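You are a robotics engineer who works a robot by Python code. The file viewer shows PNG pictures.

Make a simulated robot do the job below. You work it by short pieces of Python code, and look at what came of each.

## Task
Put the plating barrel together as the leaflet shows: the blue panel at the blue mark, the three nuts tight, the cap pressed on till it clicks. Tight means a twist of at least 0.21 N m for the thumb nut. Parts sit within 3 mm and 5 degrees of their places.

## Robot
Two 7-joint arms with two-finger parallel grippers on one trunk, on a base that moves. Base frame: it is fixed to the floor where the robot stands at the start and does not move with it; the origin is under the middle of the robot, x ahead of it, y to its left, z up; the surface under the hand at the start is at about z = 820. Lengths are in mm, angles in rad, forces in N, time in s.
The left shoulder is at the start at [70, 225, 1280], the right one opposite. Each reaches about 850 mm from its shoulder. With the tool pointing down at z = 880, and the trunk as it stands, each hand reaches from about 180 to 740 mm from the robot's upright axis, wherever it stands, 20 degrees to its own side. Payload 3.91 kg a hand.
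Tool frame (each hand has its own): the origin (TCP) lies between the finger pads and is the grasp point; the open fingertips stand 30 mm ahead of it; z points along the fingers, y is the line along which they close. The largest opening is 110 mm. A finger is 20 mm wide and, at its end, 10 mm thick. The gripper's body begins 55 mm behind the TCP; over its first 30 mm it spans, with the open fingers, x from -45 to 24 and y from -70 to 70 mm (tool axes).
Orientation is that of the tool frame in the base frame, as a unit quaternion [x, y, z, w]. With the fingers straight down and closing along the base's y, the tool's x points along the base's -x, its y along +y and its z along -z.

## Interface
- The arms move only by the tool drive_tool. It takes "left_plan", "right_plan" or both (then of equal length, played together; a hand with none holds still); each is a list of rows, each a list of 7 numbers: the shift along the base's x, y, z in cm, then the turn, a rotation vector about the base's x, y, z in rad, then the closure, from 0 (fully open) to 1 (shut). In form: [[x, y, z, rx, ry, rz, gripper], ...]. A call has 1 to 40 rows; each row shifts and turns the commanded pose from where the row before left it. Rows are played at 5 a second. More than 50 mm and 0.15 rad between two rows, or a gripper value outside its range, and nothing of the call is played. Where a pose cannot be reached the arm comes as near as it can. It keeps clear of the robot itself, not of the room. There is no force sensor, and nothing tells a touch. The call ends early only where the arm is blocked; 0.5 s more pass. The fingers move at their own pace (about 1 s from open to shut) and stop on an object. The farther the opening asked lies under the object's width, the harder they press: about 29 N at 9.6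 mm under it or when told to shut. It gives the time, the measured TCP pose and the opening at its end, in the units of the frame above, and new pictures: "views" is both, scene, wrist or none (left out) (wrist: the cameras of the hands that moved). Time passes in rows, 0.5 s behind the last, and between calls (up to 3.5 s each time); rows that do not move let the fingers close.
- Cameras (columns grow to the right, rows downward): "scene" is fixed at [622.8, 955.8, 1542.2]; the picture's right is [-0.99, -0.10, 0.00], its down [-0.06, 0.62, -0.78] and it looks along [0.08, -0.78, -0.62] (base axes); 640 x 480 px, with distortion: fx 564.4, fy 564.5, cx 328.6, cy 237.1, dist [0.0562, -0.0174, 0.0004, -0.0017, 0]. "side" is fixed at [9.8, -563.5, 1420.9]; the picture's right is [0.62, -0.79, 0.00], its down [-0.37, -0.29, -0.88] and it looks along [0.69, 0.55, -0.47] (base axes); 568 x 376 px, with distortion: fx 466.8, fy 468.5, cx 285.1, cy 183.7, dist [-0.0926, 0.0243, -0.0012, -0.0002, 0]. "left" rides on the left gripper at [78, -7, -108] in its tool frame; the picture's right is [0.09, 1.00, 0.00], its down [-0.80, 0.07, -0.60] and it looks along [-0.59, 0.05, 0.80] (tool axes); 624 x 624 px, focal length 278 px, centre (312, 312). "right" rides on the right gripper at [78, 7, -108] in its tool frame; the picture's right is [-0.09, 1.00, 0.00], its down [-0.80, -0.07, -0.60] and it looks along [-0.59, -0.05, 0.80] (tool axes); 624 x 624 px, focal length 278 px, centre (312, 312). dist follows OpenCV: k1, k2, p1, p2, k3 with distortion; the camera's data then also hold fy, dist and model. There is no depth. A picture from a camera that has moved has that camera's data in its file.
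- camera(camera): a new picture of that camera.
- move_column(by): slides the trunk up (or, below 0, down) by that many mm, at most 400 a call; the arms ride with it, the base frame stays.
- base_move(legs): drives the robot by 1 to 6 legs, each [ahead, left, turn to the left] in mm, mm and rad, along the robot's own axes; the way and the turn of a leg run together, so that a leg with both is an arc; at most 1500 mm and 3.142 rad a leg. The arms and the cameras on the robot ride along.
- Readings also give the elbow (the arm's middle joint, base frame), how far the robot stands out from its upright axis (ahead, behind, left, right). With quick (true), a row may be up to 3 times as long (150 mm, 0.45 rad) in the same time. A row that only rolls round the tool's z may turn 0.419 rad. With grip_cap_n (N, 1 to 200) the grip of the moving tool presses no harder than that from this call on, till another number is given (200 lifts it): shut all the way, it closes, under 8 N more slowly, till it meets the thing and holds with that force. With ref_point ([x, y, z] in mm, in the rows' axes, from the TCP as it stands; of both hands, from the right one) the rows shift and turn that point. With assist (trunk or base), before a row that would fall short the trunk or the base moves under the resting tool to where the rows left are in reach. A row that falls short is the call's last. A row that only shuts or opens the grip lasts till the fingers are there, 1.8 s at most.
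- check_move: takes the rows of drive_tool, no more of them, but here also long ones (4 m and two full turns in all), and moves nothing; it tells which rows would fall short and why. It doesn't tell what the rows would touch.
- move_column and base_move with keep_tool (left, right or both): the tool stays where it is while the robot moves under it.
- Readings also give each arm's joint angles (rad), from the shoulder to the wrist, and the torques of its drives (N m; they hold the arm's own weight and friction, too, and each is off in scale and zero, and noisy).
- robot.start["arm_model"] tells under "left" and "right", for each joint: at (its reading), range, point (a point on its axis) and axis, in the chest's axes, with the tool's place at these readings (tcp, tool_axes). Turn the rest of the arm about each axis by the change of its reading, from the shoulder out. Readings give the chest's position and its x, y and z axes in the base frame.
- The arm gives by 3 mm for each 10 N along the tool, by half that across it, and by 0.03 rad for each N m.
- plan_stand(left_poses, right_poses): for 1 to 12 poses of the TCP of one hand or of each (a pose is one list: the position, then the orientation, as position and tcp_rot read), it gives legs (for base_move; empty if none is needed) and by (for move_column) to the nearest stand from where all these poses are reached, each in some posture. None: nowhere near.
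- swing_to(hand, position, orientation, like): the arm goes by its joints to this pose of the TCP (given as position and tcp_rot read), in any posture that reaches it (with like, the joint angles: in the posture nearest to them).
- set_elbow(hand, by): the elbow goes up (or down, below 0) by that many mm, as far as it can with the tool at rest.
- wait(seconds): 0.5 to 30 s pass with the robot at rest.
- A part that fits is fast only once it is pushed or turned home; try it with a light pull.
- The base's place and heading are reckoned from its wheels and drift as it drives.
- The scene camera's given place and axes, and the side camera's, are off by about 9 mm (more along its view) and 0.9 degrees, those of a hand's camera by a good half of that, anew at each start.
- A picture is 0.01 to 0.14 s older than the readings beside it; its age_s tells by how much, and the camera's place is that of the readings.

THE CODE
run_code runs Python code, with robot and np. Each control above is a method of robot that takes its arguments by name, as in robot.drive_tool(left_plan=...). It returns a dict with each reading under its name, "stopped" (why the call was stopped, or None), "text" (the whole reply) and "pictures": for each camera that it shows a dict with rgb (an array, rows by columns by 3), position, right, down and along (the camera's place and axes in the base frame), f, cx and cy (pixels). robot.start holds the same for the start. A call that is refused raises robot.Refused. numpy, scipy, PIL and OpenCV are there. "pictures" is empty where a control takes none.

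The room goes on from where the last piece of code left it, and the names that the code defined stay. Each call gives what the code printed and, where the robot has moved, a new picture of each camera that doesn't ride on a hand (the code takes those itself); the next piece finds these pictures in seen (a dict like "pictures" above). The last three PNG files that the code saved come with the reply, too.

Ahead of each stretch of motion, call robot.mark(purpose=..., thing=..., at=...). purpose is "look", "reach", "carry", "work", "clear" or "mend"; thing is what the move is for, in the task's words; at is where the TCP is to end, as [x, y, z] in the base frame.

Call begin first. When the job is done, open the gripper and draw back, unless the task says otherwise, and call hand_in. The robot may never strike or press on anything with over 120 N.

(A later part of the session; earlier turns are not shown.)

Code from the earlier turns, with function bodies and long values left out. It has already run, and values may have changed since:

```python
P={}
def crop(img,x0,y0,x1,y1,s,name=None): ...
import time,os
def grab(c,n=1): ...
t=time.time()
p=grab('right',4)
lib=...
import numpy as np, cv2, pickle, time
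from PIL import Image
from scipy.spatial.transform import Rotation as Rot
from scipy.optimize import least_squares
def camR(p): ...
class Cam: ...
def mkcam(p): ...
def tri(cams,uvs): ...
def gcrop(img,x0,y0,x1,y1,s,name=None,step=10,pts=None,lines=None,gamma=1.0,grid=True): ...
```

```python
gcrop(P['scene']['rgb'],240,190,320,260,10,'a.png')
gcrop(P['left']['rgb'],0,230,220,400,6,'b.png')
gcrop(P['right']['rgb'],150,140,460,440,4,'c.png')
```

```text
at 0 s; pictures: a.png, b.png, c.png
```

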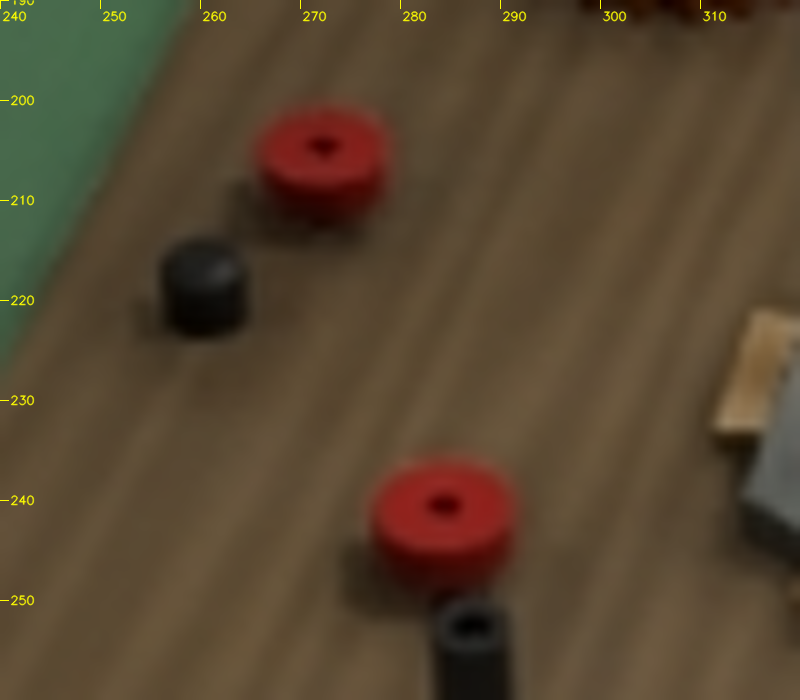

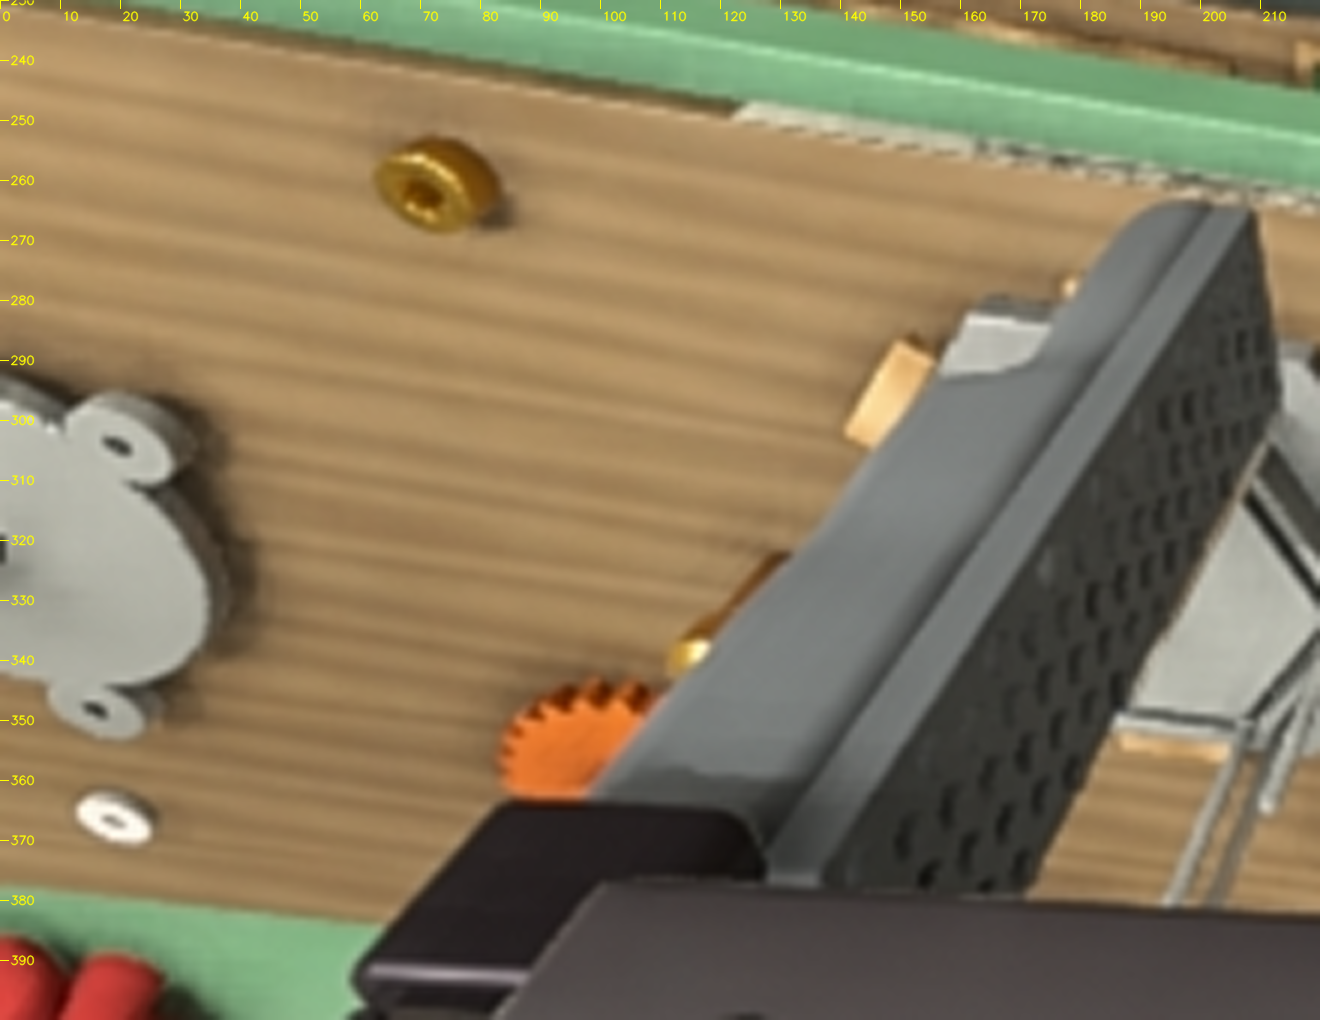

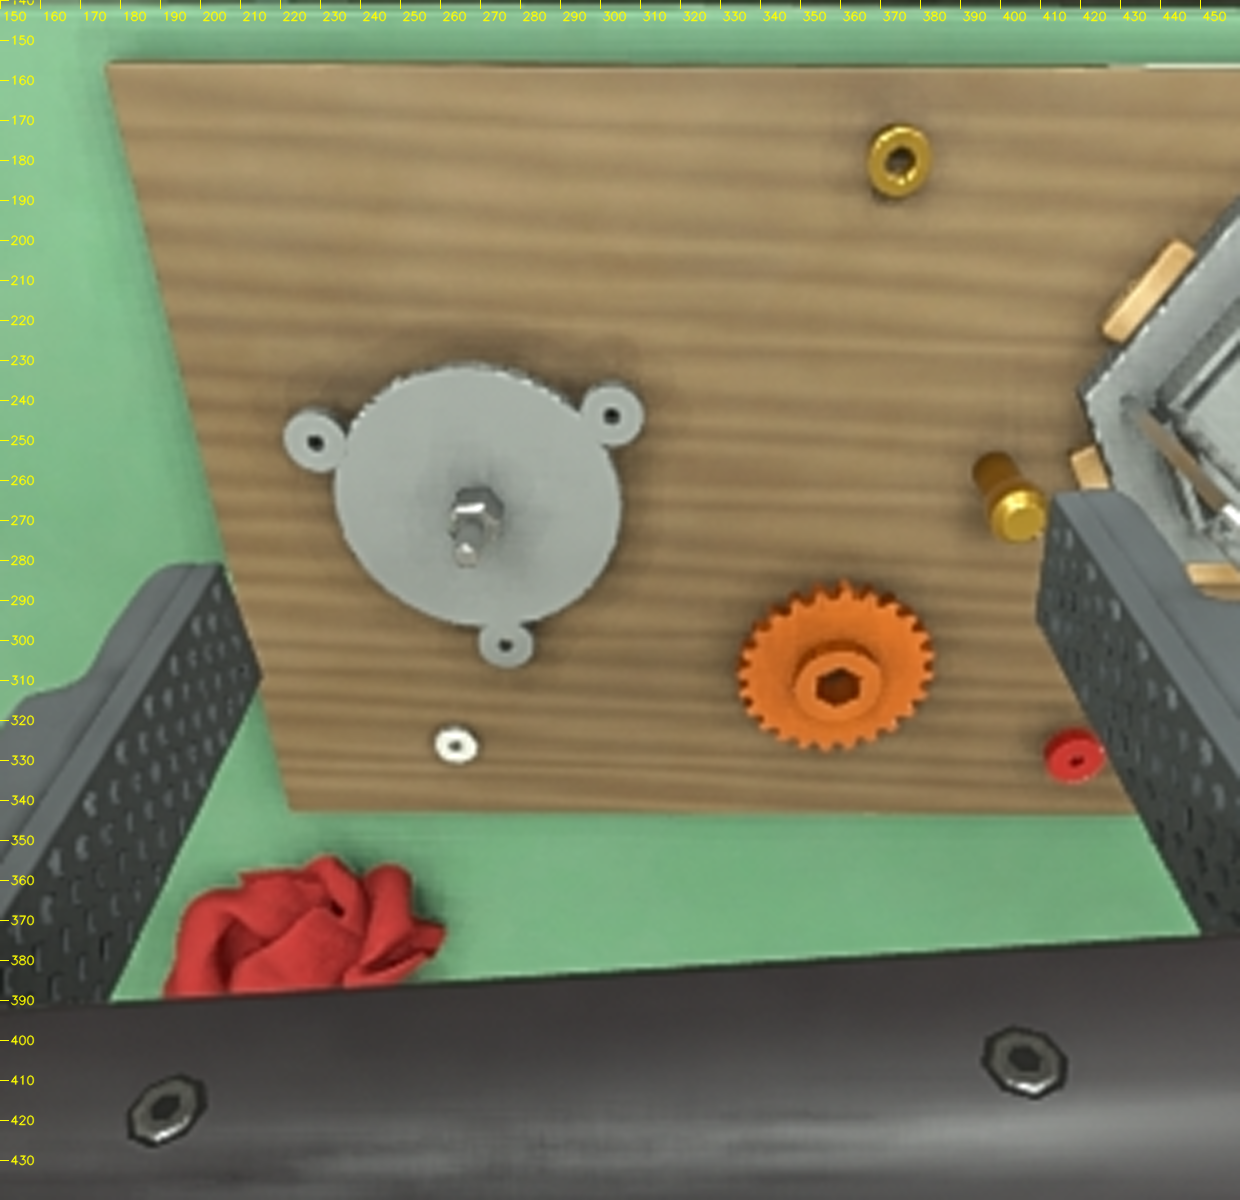

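```python
OBS={}
def addobs(view,x0,y0,s,d,sig=0.4):
    for k,v in d.items(): OBS.setdefault(view,{})[k]=(np.array([x0+v[0]/s,y0+v[1]/s]),sig)
addobs('scene',280,110,7,dict(bFR=(108,71),bNR=(1031,157),wA=(181,191),eF=(352,225),eR=(658,156),eL=(643,330),shaft=(556,126),gear=(196,443),contact=(476,503),collar=(893,541),rC=(583,361),rB=(296,548),rA=(753,598),pC=(571,472),pBC=(381,508),pB=(342,627),pAB=(503,712),pA=(706,667),pCA=(731,551),pin=(537,719),cAB=(483,1040),cB=(241,905),cA=(777,975),cCA=(812,790),s3=(51,998),s2=(338,1036),s1=(630,1075),wB=(802,1243)))
addobs('side',150,140,8,dict(wB=(159,607),wC=(538,463),collar=(911,1040),contact=(1083,633),rA=(432,307),rB=(766,167),rC=(866,355),pA=(490,396),pAB=(563,302),pB=(755,274),pBC=(889,338),pC=(831,433),pCA=(625,461),pin=(701,507),cA=(405,686),cCA=(609,812),cC=(921,761),cBC=(997,592),s1=(167,254),s2=(355,179),s3=(533,110),n2=(1257,450),cap=(1187,389)))
addobs('side',300,200,7,dict(gear=(244,145),eL=(248,481),eF=(619,379),eR=(644,657),shaft=(516,377),wA=(828,348),bFR=(1188,420),bNR=(522,1128)))
addobs('scene',140,270,5,dict(P1a=(1125,147),P1b=(1102,257),P2a=(837,108),P2b=(802,211),P3a=(558,68),P3b=(514,168),P4a=(1070,401),P4b=(1043,535),P5a=(758,351),P5b=(717,480),P6a=(454,305),P6b=(400,430),n3=(299,537),bNL=(1232,905)))
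addobs('side',90,115,9,dict(P1a=(546,426),P1b=(464,379),P2a=(815,324),P2b=(726,289),P3a=(1055,233),P3b=(965,205),P4a=(362,322),P4b=(284,285),P5a=(624,237),P5b=(542,201),P6a=(862,152),P6b=(779,119),n3=(935,297),bNL=(90,588)),0.6)
addobs('L0',190,255,5,dict(wB=(444,166),wC=(365,452),n1=(193,611),s1=(540,461),s2=(507,615),P1a=(806,488),P1b=(960,502),P4a=(1120,526),cAB=(267,368),pAB=(106,547)))
addobs('L0',0,230,6,dict(collar=(423,194),eL=(117,445),eF=(96,710),wA=(114,820),cCA=(968,314)))
addobs('R0',150,140,4,dict(bNR=(106,65),bFR=(291,811)))
addobs('scene',240,190,10,dict(n2=(323,146),n1=(444,505),cap=(204,258)))
addobs('R0',400,150,5,dict(wB=(966,130),rA=(866,391),rB=(622,818),rC=(320,612),pin=(445,502),pCA=(497,397),pA=(724,397),pAB=(737,573),pB=(555,724),pBC=(363,722),pC=(318,570),n1=(424,789),n2=(95,901),s3=(968,823),s2=(1112,628),cCA=(313,201),cA=(615,202),cC=(107,447),cAB=(642,455)))
addobs('R0',200,150,5,dict(collar=(875,152),eR=(144,503),eL=(515,469),eF=(382,757),shaft=(333,643),wA=(319,882),gear=(797,808),contact=(1027,598)))
# nominal mounts from the start readings
def Rq(q): return Rot.from_quat(q).as_matrix()
MOUNT={}
for h in ['left','right']:
    Rt=Rq(robot.start[h+'_tcp_rot']); t=np.array(robot.start[h+'_position']); c=mkcam(P[h])
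    MOUNT[h]=(Rt.T@(c.C-t),Rt.T@c.R); print(h,MOUNT[h])
VIEW={'scene':('scene',mkcam(P['scene'])),'side':('side',mkcam(P['side'])),'L0':('left',mkcam(P['left'])),'R0':('right',mkcam(P['right']))}
FING={'right':[((10,-55,30),(150+222/4,140+565/4)),((-10,-55,30),(150+262/4,140+677/4)),((10,55,30),(150+1053/4,140+494/4)),((-10,55,30),(150+1037/4,140+620/4))],
      'left':[((10,-55,30),(1251/6,230+205/6)),((-10,-55,30),(1282/6,230+400/6)),((10,55,30),(190+1153/5,255+128/5)),((-10,55,30),(190+1102/5,255+272/5))]}
for h in FING:
    c=Cam(MOUNT[h][0],MOUNT[h][1],278,278,312,312)
    for X,uv in FING[h]: print(h,X,uv,c.proj(X))
names=sorted({k for v in OBS.values() for k in v if sum(k in w for w in OBS.values())>=2})
X0={k:tri([VIEW[v][1] for v in OBS if k in OBS[v]],[OBS[v][k][0] for v in OBS if k in OBS[v]])[0] for k in names}
CN=['scene','side','left','right']
def res(x):
    D={c:x[6*i:6*i+6] for i,c in enumerate(CN)}; X=dict(zip(names,x[24:].reshape(-1,3))); r=[]
    for v in OBS:
        c=VIEW[v][1].pert(D[VIEW[v][0]])
        ks=[k for k in OBS[v] if k in X]
        r.append(((c.proj(np.array([X[k] for k in ks]))-np.array([OBS[v][k][0] for k in ks]))/np.array([OBS[v][k][1] for k in ks])[:,None]).ravel())
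    for c in CN:
        s=1 if c in('scene','side') else 0.55
        r.append(D[c]/(s*np.array([5,5,8,.009,.009,.009])))
    for h in FING:
        c=Cam(MOUNT[h][0],MOUNT[h][1],278,278,312,312).pert(D[h])
        for Xf,uv in FING[h]: r.append((c.proj(Xf)-uv)/2.0)
    return np.concatenate(r)
r=least_squares(res,np.r_[np.zeros(24),np.concatenate([X0[k] for k in names])],loss='soft_l1',x_scale=np.r_[np.tile([1,1,1,.002,.002,.002],4),np.ones(3*len(names))])
print(np.sqrt(np.mean(r.fun**2)))
DC={c:r.x[6*i:6*i+6] for i,c in enumerate(CN)}; LM=dict(zip(names,r.x[24:].reshape(-1,3)))
for c in CN: print(c,DC[c][:3],np.degrees(DC[c][3:]))
for k in names: print(k,LM[k].round(1),[np.round(VIEW[v][1].pert(DC[VIEW[v][0]]).proj(LM[k])-OBS[v][k][0],1).tolist() for v in OBS if k in OBS[v]])
```

```text
left (array([  77.335,   -6.1  , -108.692]), array([[ 0.088, -0.799, -0.594],
       [ 0.996,  0.07 ,  0.053],
       [-0.   , -0.597,  0.803]]))
right (array([  77.103,    7.254, -108.546]), array([[-0.089, -0.801, -0.593],
       [ 0.996, -0.071, -0.054],
       [ 0.001, -0.595,  0.804]]))
right (10, -55, 30) (205.5, 281.25) [211.415 268.324]
right (-10, -55, 30) (215.5, 309.25) [221.571 298.199]
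right (10, 55, 30) (413.25, 263.5) [412.443 251.887]
right (-10, 55, 30) (409.25, 295.0) [408.121 284.08 ]
left (10, -55, 30) (208.5, 264.1666666666667) [209.84  251.553]
left (-10, -55, 30) (213.66666666666666, 296.6666666666667) [214.366 283.696]
left (10, 55, 30) (420.6, 280.6) [410.789 267.686]
left (-10, 55, 30) (410.4, 309.4) [400.806 297.561]
0.621320807403937
scene [5.457 1.372 7.075] [-0.468  0.01   0.029]
side [-0.432  4.925  3.465] [-0.197  0.192  0.329]
left [-1.705 -7.811  7.603] [ 0.024 -0.235  0.206]
right [ 1.297 -5.412  4.694] [0.433 0.001 0.225]
P1a [624.3 339.1 919.5] [[-0.2, -0.4], [0.3, 0.0], [0.4, -0.5]]
P1b [628.2 385.9 919.3] [[0.1, 0.3], [-0.8, -0.1], [-0.4, 0.3]]
P2a [713.6 332.  919.5] [[-0.1, -0.1], [-0.3, 0.2]]
P2b [718.3 375.4 918.5] [[0.1, 0.1], [0.3, -0.2]]
P3a [802.7 324.1 920.4] [[0.0, 0.0], [0.0, -0.0]]
P3b [807.2 366.7 918.8] [[0.1, 0.1], [0.6, -0.5]]
P4a [634.3 438.6 918.4] [[-0.1, -0.2], [0.3, 0.7], [0.2, -0.1]]
P4b [638.4 484.5 918.5] [[0.0, 0.0], [0.0, -0.0]]
P5a [723.1 430.1 918.9] [[0.0, 0.0], [0.0, -0.0]]
P5b [727.4 475.2 918.3] [[0.0, 0.0], [0.1, -0.1]]
P6a [812.2 422.4 919.8] [[0.0, 0.0], [0.0, -0.0]]
P6b [816.4 467.4 919.1] [[0.0, 0.0], [0.1, -0.1]]
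bFR [ 842.4 -395.   828.7] [[0.0, 0.2], [-0.0, -0.1], [-0.2, -0.0]]
bNL [581.7 530.1 825.9] [[0.0, 0.0], [0.2, -0.1]]
bNR [ 496.1 -362.3  827.1] [[0.0, 0.8], [0.7, -0.5], [0.0, -0.3]]
cA [582.5 124.6 841. ] [[-0.1, -0.0], [0.1, -0.1], [0.0, -0.1]]
cAB [660.2 159.7 840.8] [[-0.3, 0.2], [-0.4, 0.6], [0.1, -1.3]]
cC [645.3 -10.2 838.3] [[-0.3, 0.0], [-0.1, 0.1]]
cCA [574.5  38.1 840.1] [[-0.5, -0.6], [-0.1, -0.0], [0.2, -0.1], [-0.1, -0.2]]
cap [848.7  49.6 844.5] [[-0.0, -0.0], [-0.0, 0.1]]
collar [549.7 -88.5 841.5] [[-0.1, -0.0], [0.1, -0.0], [-0.0, -0.1], [0.1, -0.1]]
contact [676.7 -42.6 876.7] [[0.3, 0.3], [0.0, -0.2], [-0.1, 0.1]]
eF [ 736.7 -259.9  846.2] [[-0.2, -0.2], [0.0, -0.0], [-0.0, -0.0], [0.1, -0.2]]
eL [ 632.1 -199.7  846.3] [[0.1, -0.1], [0.0, 0.1], [0.0, 0.0], [0.1, 0.1]]
eR [ 632.4 -320.1  846.5] [[-0.1, -0.3], [-0.0, 0.2], [0.1, -0.0]]
gear [ 771.3 -109.5  850. ] [[0.1, 0.0], [0.2, 0.0], [0.1, -0.0]]
n1 [787.3 123.5 844.8] [[-0.0, -0.0], [0.0, 0.2], [-0.0, -0.2]]
n2 [831.4   9.1 844.6] [[0.0, 0.0], [0.3, -0.1], [0.1, -0.1]]
n3 [859.9 451.2 845.2] [[-0.0, -0.0], [-0.0, 0.0]]
pA [607.1 106.5 929.2] [[-0.0, 0.0], [-0.1, -0.2], [-0.1, -0.1]]
pAB [658.3 130.  928.6] [[0.2, -0.2], [-0.2, 0.0], [0.2, -0.1], [-0.1, 0.3]]
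pB [703.5  97.1 928.6] [[0.1, 0.0], [-0.0, 0.3], [0.1, 0.3]]
pBC [697.5  41.2 929.3] [[0.6, 0.2], [0.1, 0.1], [0.0, 0.4]]
pC [646.7  17.4 929.3] [[0.4, 0.0], [0.3, 0.4], [0.2, 0.2]]
pCA [602.2  50.9 929. ] [[-0.1, -0.2], [-0.0, 0.5], [0.1, 0.0]]
pin [651.8  73.8 884.8] [[0.1, 0.0], [-0.2, 0.0], [-0.1, 0.2]]
rA [596.5 114.8 957.7] [[0.0, 0.0], [-0.2, -0.1], [-0.1, 0.0]]
rB [715.8 102.8 957.3] [[-0.3, -0.2], [-0.1, -0.1], [-0.1, -0.3]]
rC [645.    4.9 957.8] [[0.4, 0.1], [-0.5, 0.3], [-0.1, 1.6]]
s1 [620.1 258.3 920.1] [[-0.1, 0.0], [-0.2, -0.1], [-0.1, -0.1]]
s2 [690.1 250.9 919.6] [[-0.5, 0.1], [0.4, 0.1], [-0.3, -0.0], [0.3, -0.3]]
s3 [758.9 244.2 920. ] [[0.0, 0.0], [-0.1, 0.0], [-0.0, 0.1]]
shaft [ 666.5 -259.5  888.2] [[-0.0, -0.0], [-0.2, 0.1], [-0.1, 0.1]]
wA [ 801.8 -297.4  834.9] [[-0.1, -0.1], [-0.1, 0.3], [-0.1, 0.1], [0.1, 0.0]]
wB [573.7 221.6 834.7] [[0.2, 0.0], [-0.0, -0.3], [0.1, 0.0], [-0.2, 0.0]]
wC [702.5 193.2 834.4] [[0.1, -0.2], [0.0, -0.1]]
at 0 s; pictures: none, as the robot has not moved
```

```python
def toolT(h,rd):
    return np.array(rd[h+'_position']),Rq(rd[h+'_tcp_rot'])
def boxlines(c,t,R,x0,x1,y0,y1,z0,z1):
    V=np.array([[x,y,z] for x in(x0,x1) for y in(y0,y1) for z in(z0,z1)])@R.T+t
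    return [c.proj(V[[i,j]]) for i in range(8) for j in range(i+1,8) if bin(i^j).count('1')==1]
t,R=toolT('left',robot.start); c=VIEW['scene'][1]
L=boxlines(c,t,R,-10,10,55,65,-55,30)+boxlines(c,t,R,-10,10,-65,-55,-55,30)
gcrop(P['scene']['rgb'],490,80,600,230,8,'a.png',lines=L,gamma=0.6)
t,R=toolT('right',robot.start); c=VIEW['side'][1]
L=boxlines(c,t,R,-10,10,55,65,-55,30)+boxlines(c,t,R,-10,10,-65,-55,-55,30)
gcrop(P['side']['rgb'],235,20,365,170,8,'b.png',lines=L,gamma=0.6)
c=VIEW['scene'][1]
L=boxlines(c,t,R,-10,10,55,65,-55,30)+boxlines(c,t,R,-10,10,-65,-55,-55,30)
gcrop(P['scene']['rgb'],390,0,470,70,10,'c.png',lines=L,gamma=0.6)
```

```text
at 0 s; pictures: a.png, b.png, c.png
```

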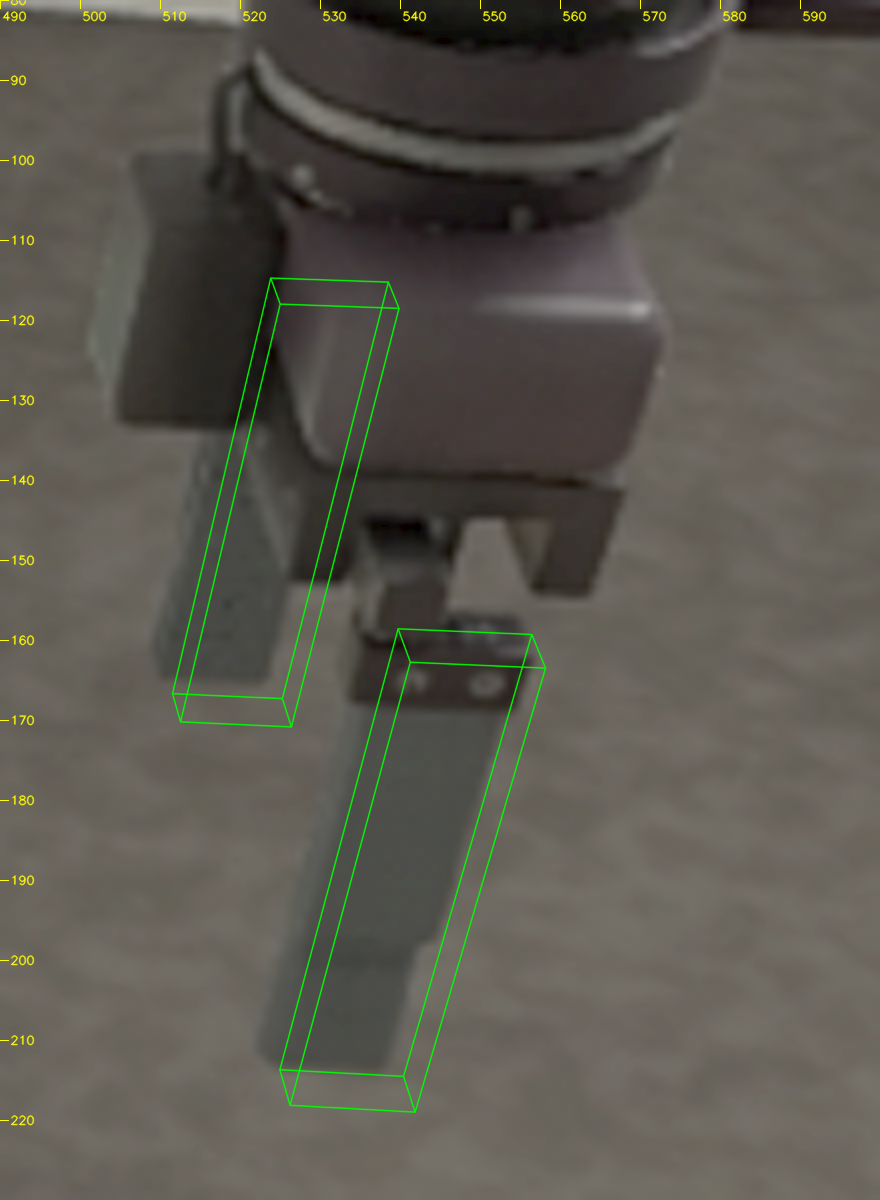

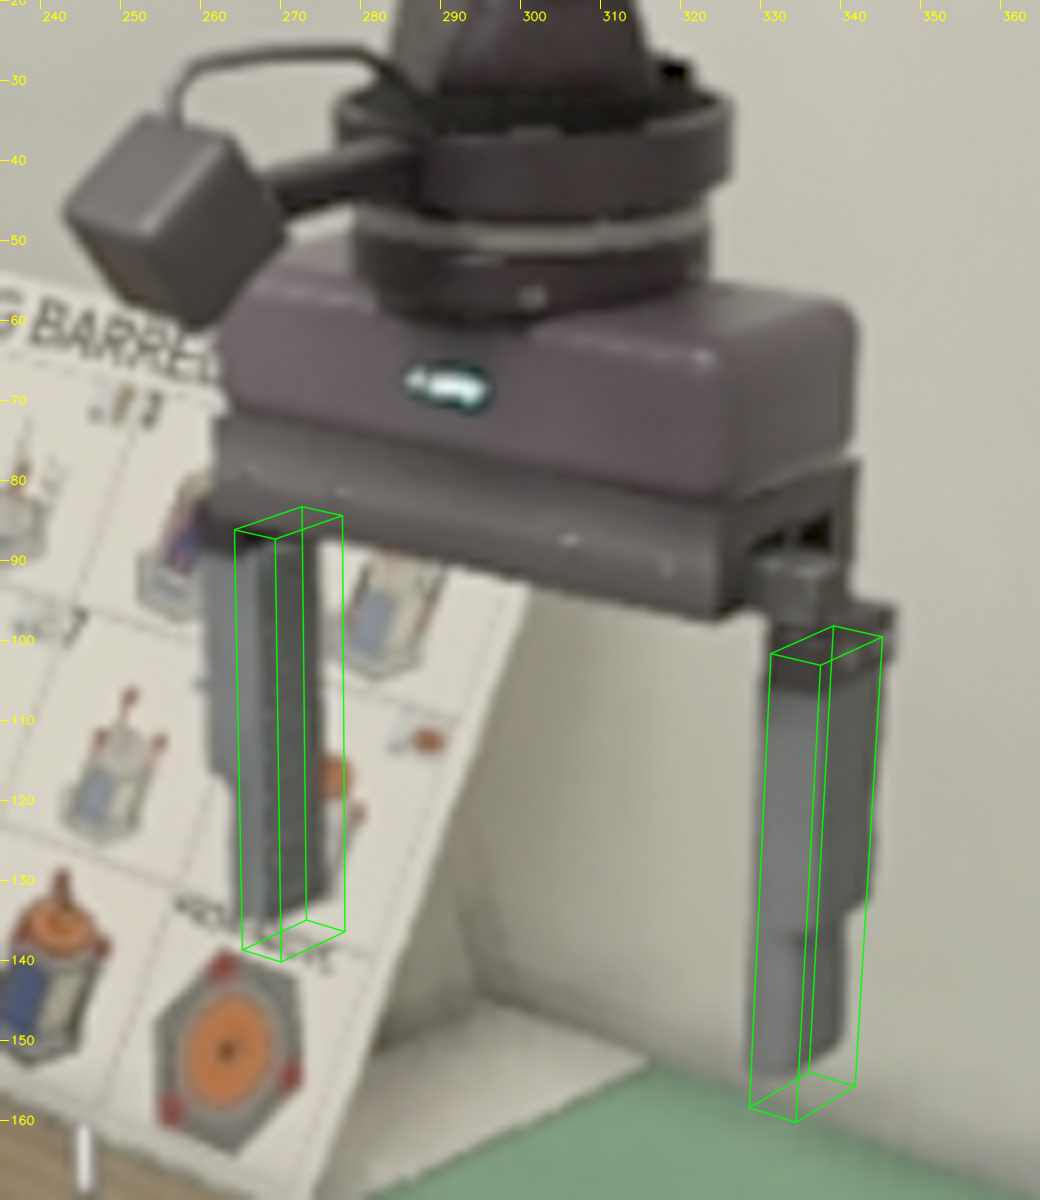

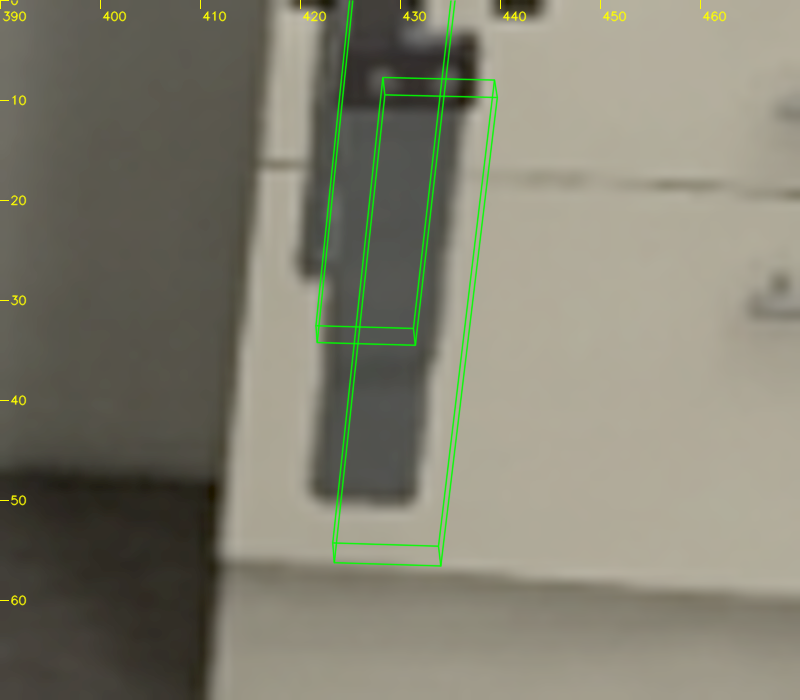

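```python
FIX=[('scene','left',(-10,1,1),(490+270/8,80+1066/8)),('scene','left',(10,1,1),(490+387/8,80+1072/8)),('scene','left',(-10,-1,0),(490+162/8,80+682/8)),('scene','left',(10,-1,0),(490+266/8,80+685/8)),
('side','right',(10,1,0),(235+268/8,20+924/8)),('side','right',(-10,1,0),(235+331/8,20+896/8)),('side','right',(10,-1,0),(235+745/8,20+1070/8)),('side','right',(10,-1,1),(235+787/8,20+1078/8)),('side','right',(-10,-1,1),(235+840/8,20+1050/8)),
('scene','right',(-10,1,1),(390+31.3,50.0)),('scene','right',(10,1,1),(390+41.6,50.5)),('scene','right',(-10,-1,0),(420,27.7))]
def res(x):
    D={c:x[6*i:6*i+6] for i,c in enumerate(CN)}; zt,th,hw=x[24:27]; X=dict(zip(names,x[27:].reshape(-1,3))); r=[]
    for v in OBS:
        c=VIEW[v][1].pert(D[VIEW[v][0]])
        ks=[k for k in OBS[v] if k in X]
        r.append(((c.proj(np.array([X[k] for k in ks]))-np.array([OBS[v][k][0] for k in ks]))/np.array([OBS[v][k][1] for k in ks])[:,None]).ravel())
    for c in CN:
        s=1 if c in('scene','side') else 0.55
        r.append(D[c]/(s*np.array([5,5,8,.009,.009,.009])))
    for h in FING:
        c=Cam(MOUNT[h][0],MOUNT[h][1],278,278,312,312).pert(D[h])
        for Xf,uv in FING[h]: r.append((c.proj([Xf[0]*hw/10,Xf[1],zt])-uv)/1.0)
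    for cn,h,(xx,sg,o),uv in FIX:
        t,R=toolT(h,robot.start); r.append((VIEW[cn][1].pert(D[cn]).proj(t+R@np.array([xx*hw/10,sg*(55+o*th),zt]))-uv)/0.8)
    r.append([(th-10)/2,(hw-10)/1,(zt-25)/10])
    return np.concatenate(r)
r=least_squares(res,np.r_[np.zeros(24),21,10,10,np.concatenate([X0[k] for k in names])],loss='soft_l1',x_scale=np.r_[np.tile([1,1,1,.002,.002,.002],4),np.ones(3+3*len(names))])
print(np.sqrt(np.mean(r.fun**2)), r.x[24:27], np.sqrt(np.diag(np.linalg.inv(r.jac.T@r.jac)))[:30])
DC={c:r.x[6*i:6*i+6] for i,c in enumerate(CN)}; LM=dict(zip(names,r.x[27:].reshape(-1,3)))
for c in CN: print(c,DC[c][:3],np.degrees(DC[c][3:]))
print(r.fun[-43:])
for k in names: print(k,LM[k].round(1))
```

```text
0.5884432190901501 [21.511  9.655  9.542] [2.788 2.985 3.181 0.002 0.003 0.003 1.894 3.032 2.55  0.003 0.002 0.003 0.462 1.61  2.179 0.003 0.002 0.002 0.533 1.572 2.197 0.004 0.002 0.002 2.639 0.926
 0.21  1.161 1.028 3.13 ]
scene [ 7.005 -6.521  1.385] [-0.48  -0.048 -0.026]
side [ 0.625 -2.305  1.607] [-0.127  0.109  0.239]
left [-1.613 -2.787  1.242] [-0.018 -0.309  0.125]
right [ 1.008 -1.036 -1.974] [0.284 0.114 0.192]
[ 0.355 -0.566  0.752  0.068 -0.375  0.054 -0.563 -0.529  0.408  0.488  0.039 -0.695  0.075 -0.084 -0.325  0.26  -0.219 -0.192  0.3   -0.101  0.117 -0.46
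  0.532 -0.167  0.309  0.012  0.034 -0.121 -0.443 -0.53   0.091  0.369  0.675 -0.663  0.116 -0.345  0.055 -0.574 -0.063 -0.135 -0.173 -0.458 -0.349]
P1a [623.6 338.5 928.9]
P1b [627.4 385.1 928.7]
P2a [712.9 331.7 929.1]
P2b [717.5 375.  928.1]
P3a [801.9 324.  930.1]
P3b [806.4 366.6 928.5]
P4a [633.5 437.6 927.6]
P4b [637.5 483.9 927.9]
P5a [722.3 429.7 928.5]
P5b [726.5 474.8 927.9]
P6a [811.4 422.3 929.5]
P6b [815.5 467.3 928.8]
bFR [ 842.4 -393.5  838.9]
bNL [580.7 529.4 835.4]
bNR [ 496.9 -361.3  836.9]
cA [582.3 124.2 850.8]
cAB [659.8 159.5 850.5]
cC [645.2 -10.2 848.3]
cCA [574.6  38.  849.7]
cap [848.2  50.1 854.5]
collar [550.  -88.4 851.2]
contact [676.4 -42.5 886.6]
eF [ 736.5 -259.1  856.4]
eL [ 632.2 -199.1  856.3]
eR [ 632.6 -319.2  856.5]
gear [ 771.1 -108.9  860. ]
n1 [786.8 123.6 854.7]
n2 [831.    9.6 854.6]
n3 [858.9 451.2 855. ]
pA [606.7 106.1 938.9]
pAB [657.9 129.8 938.1]
pB [703.   97.  938.3]
pBC [697.   41.1 939. ]
pC [646.3  17.2 939.1]
pCA [601.9  50.5 938.6]
pin [651.4  73.7 894.5]
rA [596.1 114.3 967.3]
rB [715.3 102.7 966.9]
rC [644.7   4.7 967.4]
s1 [619.5 257.9 929.7]
s2 [689.4 250.6 929.2]
s3 [758.2 244.2 929.7]
shaft [ 666.5 -258.8  898.1]
wA [ 801.5 -296.3  845.3]
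wB [573.4 221.2 844.3]
wC [701.9 193.  844.2]
at 0 s; pictures: none, as the robot has not moved
```

```python
cL=VIEW['L0'][1].pert(DC['left']); cR=VIEW['R0'][1].pert(DC['right']); cS=VIEW['scene'][1].pert(DC['scene']); cD=VIEW['side'][1].pert(DC['side'])
print('foot R',cL.atz((97,140),30),cD.atz((123,349),30),'foot L',cL.atz((412,202),30),cR.atz((218,130),30),cR.atz((543,133),30))
print('table corners',tri([cR,cS],[(40,141),(437,104)]), tri([cL,cD],[(559,306),(74,170)]))
print('base', [cL.atz(u,300) for u in [(200,62),(250,64),(290,40),(135,5)]])
print('shelf',[cL.atz(u,z) for u in [(110,190),(390,238)] for z in (100,200,300)])
print('rack',cL.atz((470,121),0))
def quat(psi):
    return (Rot.from_euler('z',psi,degrees=True)*Rot.from_quat([0,1,0,0])).as_quat()
def pose(x,y,z,psi): return [x,y,z]+list(quat(psi))
Lp=[pose(859,451,865,-30),pose(813,445,930,-95),pose(625,360,930,-95),pose(651,74,1050,-95),pose(651,74,940,-155),pose(651,74,940,-35),pose(573,221,860,0),pose(758,244,930,0),pose(715,103,1080,0)]
Rp=[pose(801,-296,860,0),pose(666,-259,880,0),pose(550,-88,860,0),pose(848,50,865,0),pose(651,74,1050,0),pose(831,10,865,0)]
r=robot.plan_stand(left_poses=Lp,right_poses=Rp); print(r['text'])
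gcrop(P['left']['rgb'],0,0,624,320,2,'a.png',step=50)
```

```text
foot R [ 497.947 -527.683   30.   ] [613.484 707.893  30.   ] foot L [616.341 691.96   30.   ] [ 493.269 -524.436   30.   ] [611.961 696.168  30.   ]
table corners (array([ 463.524, -541.087,  832.696]), array([-0.001,  0.009,  0.02 ,  0.006])) (array([616.75 , 773.101, 773.45 ]), array([-0.849,  1.86 , -2.925,  1.542]))
base [array([267.988, -32.211, 300.   ]), array([261.465,  91.97 , 300.   ]), array([209.863, 190.172, 300.   ]), array([ 181.257, -165.322,  300.   ])]
shelf [array([ 652.649, -493.515,  100.   ]), array([ 624.441, -427.066,  200.   ]), array([ 596.234, -360.617,  300.   ]), array([750.305, 617.293, 100.   ]), array([713.438, 585.244, 200.   ]), array([676.571, 553.195, 300.   ])]
rack [328.386 829.28    0.   ]
legs: [[300.0, 75.0, 0.0], [0.0, 0.0, 0.262]]
by: 0.0
at 0 s; pictures: scene, side, a.png
```

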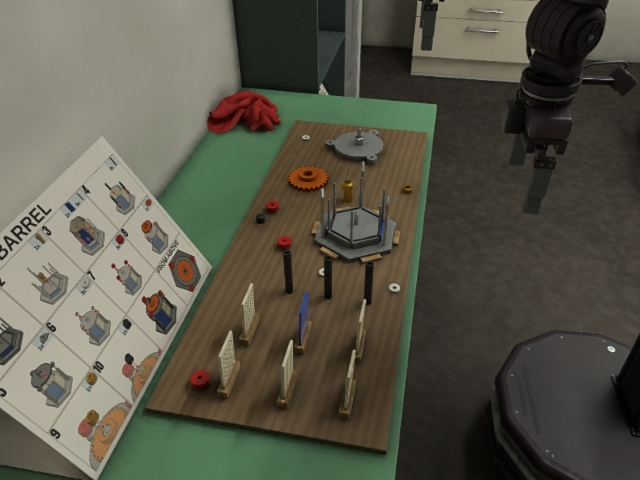

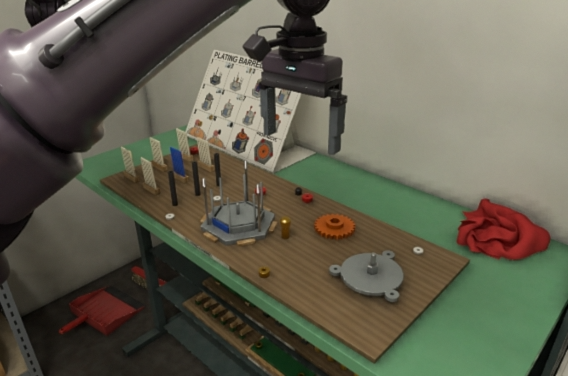

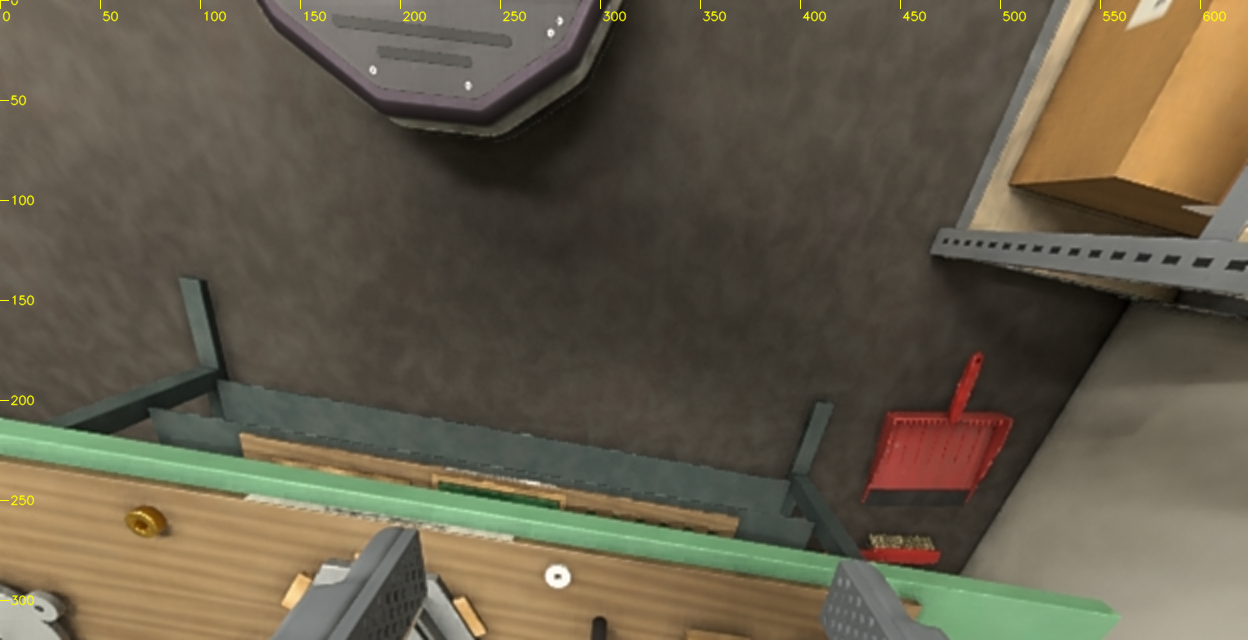

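```python
AM=robot.start['arm_model']
def fk(h,q,full=False):
    m=AM[h]; R=np.eye(3); t=np.zeros(3); ax=[];pt=[]
    for i in range(7):
        a=np.array(m['axis'][i]); a=a/np.linalg.norm(a); p=np.array(m['point'][i])
        ax.append(R@a); pt.append(R@p+t)
        th=q[i]-m['at'][i]; K=np.array([[0,-a[2],a[1]],[a[2],0,-a[0]],[-a[1],a[0],0]]); Ri=np.eye(3)+np.sin(th)*K+(1-np.cos(th))*K@K
        t=R@(p-Ri@p)+t; R=R@Ri
    X=R@np.array(m['tcp'])+t; RT=R@np.array(m['tool_axes']).T
    if full: return X,RT,np.array(ax),np.array(pt)
    return X,RT
def Rpsi(psi): return Rot.from_euler('z',psi,degrees=True).as_matrix()@np.diag([-1.,1,-1])
def ik(h,X,RT,q0,free7=False,w=0.002):
    rg=np.array(AM[h]['range']).copy()
    if free7: rg[6]=[-20,20]
    mid=rg.mean(1); half=(rg[:,1]-rg[:,0])/2
    def f(q):
        x,r=fk(h,q); return np.r_[(x-X)/100,Rot.from_matrix(r@RT.T).as_rotvec(),w*(((q-mid)/half)**3)[:6]]
    s=least_squares(f,np.clip(q0,rg[:,0]+1e-3,rg[:,1]-1e-3),bounds=(rg[:,0],rg[:,1]))
    return s.x,np.linalg.norm(s.fun[:6])*100,np.min(np.minimum(s.x-rg[:,0],rg[:,1]-s.x)[:6])
keys={'left':dict(n3=(859,451,865),P6=(813,445,935),P4=(635,460,1030),P1=(625,360,935),ctr=(651,74,935),ctrH=(651,74,1060),wB=(573,221,860),rA=(596,114,1080),rB=(715,103,1080),rC=(645,5,1080)),
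'right':dict(wA=(801,-296,860),lid=(666,-259,880),col=(550,-88,860),cap=(848,50,865),n1=(787,123,865),ctr=(651,74,935),ctrH=(651,74,1060),rA=(596,114,980),rB=(715,103,980))}
for st in [(230,75,0,0),(230,75,0,-100),(230,75,0,100),(280,100,0,0),(200,100,0,-100)]:
    print(st)
    for h in keys:
        o=[]
        for k,X in keys[h].items():
            Xc=np.array(X)-[st[0]+5.6,st[1],1280.8+st[3]]
            q,e,mg=ik(h,Xc,Rpsi(0),np.array(AM[h]['at']),True)
            o.append(f'{k}:e{e:.1f} m{mg:.2f} q7={q[6]:.2f}')
        print('  ',h,' | '.join(o))
```

```text
(230, 75, 0, 0)
   left n3:e0.0 m0.25 q7=1.90 | P6:e0.0 m0.26 q7=1.94 | P4:e0.0 m0.00 q7=2.14 | P1:e0.0 m0.22 q7=2.43 | ctr:e0.0 m0.38 q7=3.11 | ctrH:e0.0 m0.39 q7=3.21 | wB:e0.0 m0.33 q7=2.85 | rA:e0.0 m0.38 q7=3.31 | rB:e0.0 m0.36 q7=2.99 | rC:e0.0 m0.36 q7=3.28
   right wA:e0.0 m0.32 q7=1.88 | lid:e0.0 m0.29 q7=2.18 | col:e0.0 m0.32 q7=2.83 | cap:e0.0 m0.04 q7=2.62 | n1:e0.0 m0.13 q7=2.54 | ctr:e0.0 m0.38 q7=3.11 | ctrH:e0.0 m0.39 q7=3.21 | rA:e0.0 m0.40 q7=3.36 | rB:e0.0 m0.35 q7=2.99
(230, 75, 0, -100)
   left n3:e0.0 m0.24 q7=1.84 | P6:e0.0 m0.19 q7=1.99 | P4:e18.4 m0.00 q7=2.18 | P1:e0.0 m0.10 q7=2.52 | ctr:e0.0 m0.39 q7=3.20 | ctrH:e0.0 m0.37 q7=3.18 | wB:e0.0 m0.28 q7=3.04 | rA:e0.0 m0.34 q7=3.27 | rB:e0.0 m0.34 q7=2.95 | rC:e0.0 m0.37 q7=3.25
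   right wA:e0.0 m0.24 q7=1.99 | lid:e0.0 m0.16 q7=2.28 | col:e0.0 m0.19 q7=3.04 | cap:e0.0 m0.24 q7=2.52 | n1:e0.0 m0.21 q7=2.73 | ctr:e0.0 m0.39 q7=3.20 | ctrH:e0.0 m0.37 q7=3.18 | rA:e0.0 m0.42 q7=3.41 | rB:e0.0 m0.37 q7=3.05
(230, 75, 0, 100)
   left n3:e7.9 m0.00 q7=2.22 | P6:e0.0 m0.34 q7=1.80 | P4:e0.0 m0.18 q7=2.08 | P1:e0.0 m0.35 q7=2.27 | ctr:e0.0 m0.35 q7=2.91 | ctrH:e0.0 m0.38 q7=3.14 | wB:e0.0 m0.40 q7=2.52 | rA:e0.0 m0.39 q7=3.26 | rB:e0.0 m0.36 q7=2.94 | rC:e0.0 m0.34 q7=3.22
   right wA:e0.0 m0.44 q7=1.70 | lid:e0.0 m0.43 q7=2.00 | col:e0.0 m0.41 q7=2.49 | cap:e13.3 m0.00 q7=2.62 | n1:e5.5 m0.00 q7=2.78 | ctr:e0.0 m0.35 q7=2.91 | ctrH:e0.0 m0.38 q7=3.14 | rA:e0.0 m0.35 q7=3.20 | rB:e0.0 m0.33 q7=2.84
(280, 100, 0, 0)
   left n3:e0.0 m0.32 q7=1.91 | P6:e0.0 m0.26 q7=2.10 | P4:e0.5 m0.00 q7=2.27 | P1:e0.0 m0.20 q7=2.57 | ctr:e0.0 m0.38 q7=3.28 | ctrH:e0.0 m0.41 q7=3.38 | wB:e0.0 m0.33 q7=3.04 | rA:e0.0 m0.31 q7=3.51 | rB:e0.0 m0.39 q7=3.16 | rC:e0.0 m0.31 q7=3.44
   right wA:e0.0 m0.32 q7=1.89 | lid:e0.0 m0.27 q7=2.12 | col:e0.0 m0.26 q7=2.80 | cap:e0.0 m0.31 q7=2.48 | n1:e0.0 m0.31 q7=2.73 | ctr:e0.0 m0.39 q7=3.22 | ctrH:e0.0 m0.39 q7=3.32 | rA:e0.0 m0.41 q7=3.49 | rB:e0.0 m0.38 q7=3.12
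(200, 100, 0, -100)
   left n3:e0.0 m0.05 q7=1.97 | P6:e0.0 m0.20 q7=1.99 | P4:e0.0 m0.00 q7=2.20 | P1:e0.0 m0.17 q7=2.56 | ctr:e0.0 m0.38 q7=3.13 | ctrH:e0.0 m0.37 q7=3.12 | wB:e0.0 m0.33 q7=3.04 | rA:e0.0 m0.36 q7=3.22 | rB:e0.0 m0.34 q7=2.89 | rC:e0.0 m0.25 q7=3.18
   right wA:e0.0 m0.23 q7=1.85 | lid:e0.0 m0.17 q7=2.17 | col:e0.0 m0.26 q7=2.89 | cap:e0.0 m0.02 q7=2.58 | n1:e0.0 m0.20 q7=2.63 | ctr:e0.0 m0.38 q7=3.08 | ctrH:e0.0 m0.35 q7=3.06 | rA:e0.0 m0.40 q7=3.30 | rB:e0.0 m0.35 q7=2.94
at 0 s; pictures: none, as the robot has not moved
```

```python
LOG=[]
RD=dict(robot.start)
def upd(r):
    global RD
    if 'left_position' in r: RD={k:v for k,v in r.items() if k!='pictures'}
    LOG.append({k:v for k,v in r.items() if k!='pictures'})
    return r
robot.mark(purpose='reach',thing='plating barrel parts',at=[795,-99,1166])
r=upd(robot.base_move(legs=[[255,80,0]])); print(r['text'])
PIC={'L0':P['left'],'R0':P['right'],'scene':P['scene'],'side':P['side']}
def shot(h,name,n=3):
    p=grab(h,n); p.pop('raw'); p['rd']=RD; p['h']=h; PIC[name]=p
    pickle.dump(p,open(f'/workdir/pic_{name}.pkl','wb')); return p
shot('left','L1'); shot('right','R1')
gcrop(PIC['L1']['rgb'],0,0,624,420,2,'a.png',step=50);gcrop(PIC['R1']['rgb'],0,0,624,420,2,'b.png',step=50)
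```

```text
clock: 2.9
left_position: [669.1, 345.1, 1120.7]
left_tcp_rot: [-0.001, 1.0, -0.001, -0.002]
left_grip_width: 110.0
left_joint angles: [2.379, 0.99, -2.166, 2.086, -1.464, 0.412, 2.56]
left_joint torques: [13.61, -3.62, 4.73, -2.77, -0.18, 0.09, 0.07]
left_elbow: [456.3, 547.8, 1399.6]
right_position: [796.5, -98.1, 1166.3]
right_tcp_rot: [-0.001, 1.0, -0.001, -0.001]
right_grip_width: 110.3
right_joint angles: [2.211, 0.478, -2.077, 1.463, -1.463, 0.572, 2.44]
right_joint torques: [16.67, -0.93, 7.49, -4.63, -0.3, -0.04, 0.15]
right_elbow: [549.6, -265.6, 1435.0]
trunk travel left (down, up): [-775.0, 165.0]
robot x, y, heading: [255.4, 81.5, -0.003]
stands out: [593.0, 265.0, 545.0, 427.0]
chest position: [260.6, 81.8, 1279.9]
chest axes: [[1.0, 0.0004, -0.0045], [-0.0004, 1.0, -0.0008], [0.0045, 0.0008, 1.0]]
at 3 s; pictures: scene, side, a.png, b.png
```

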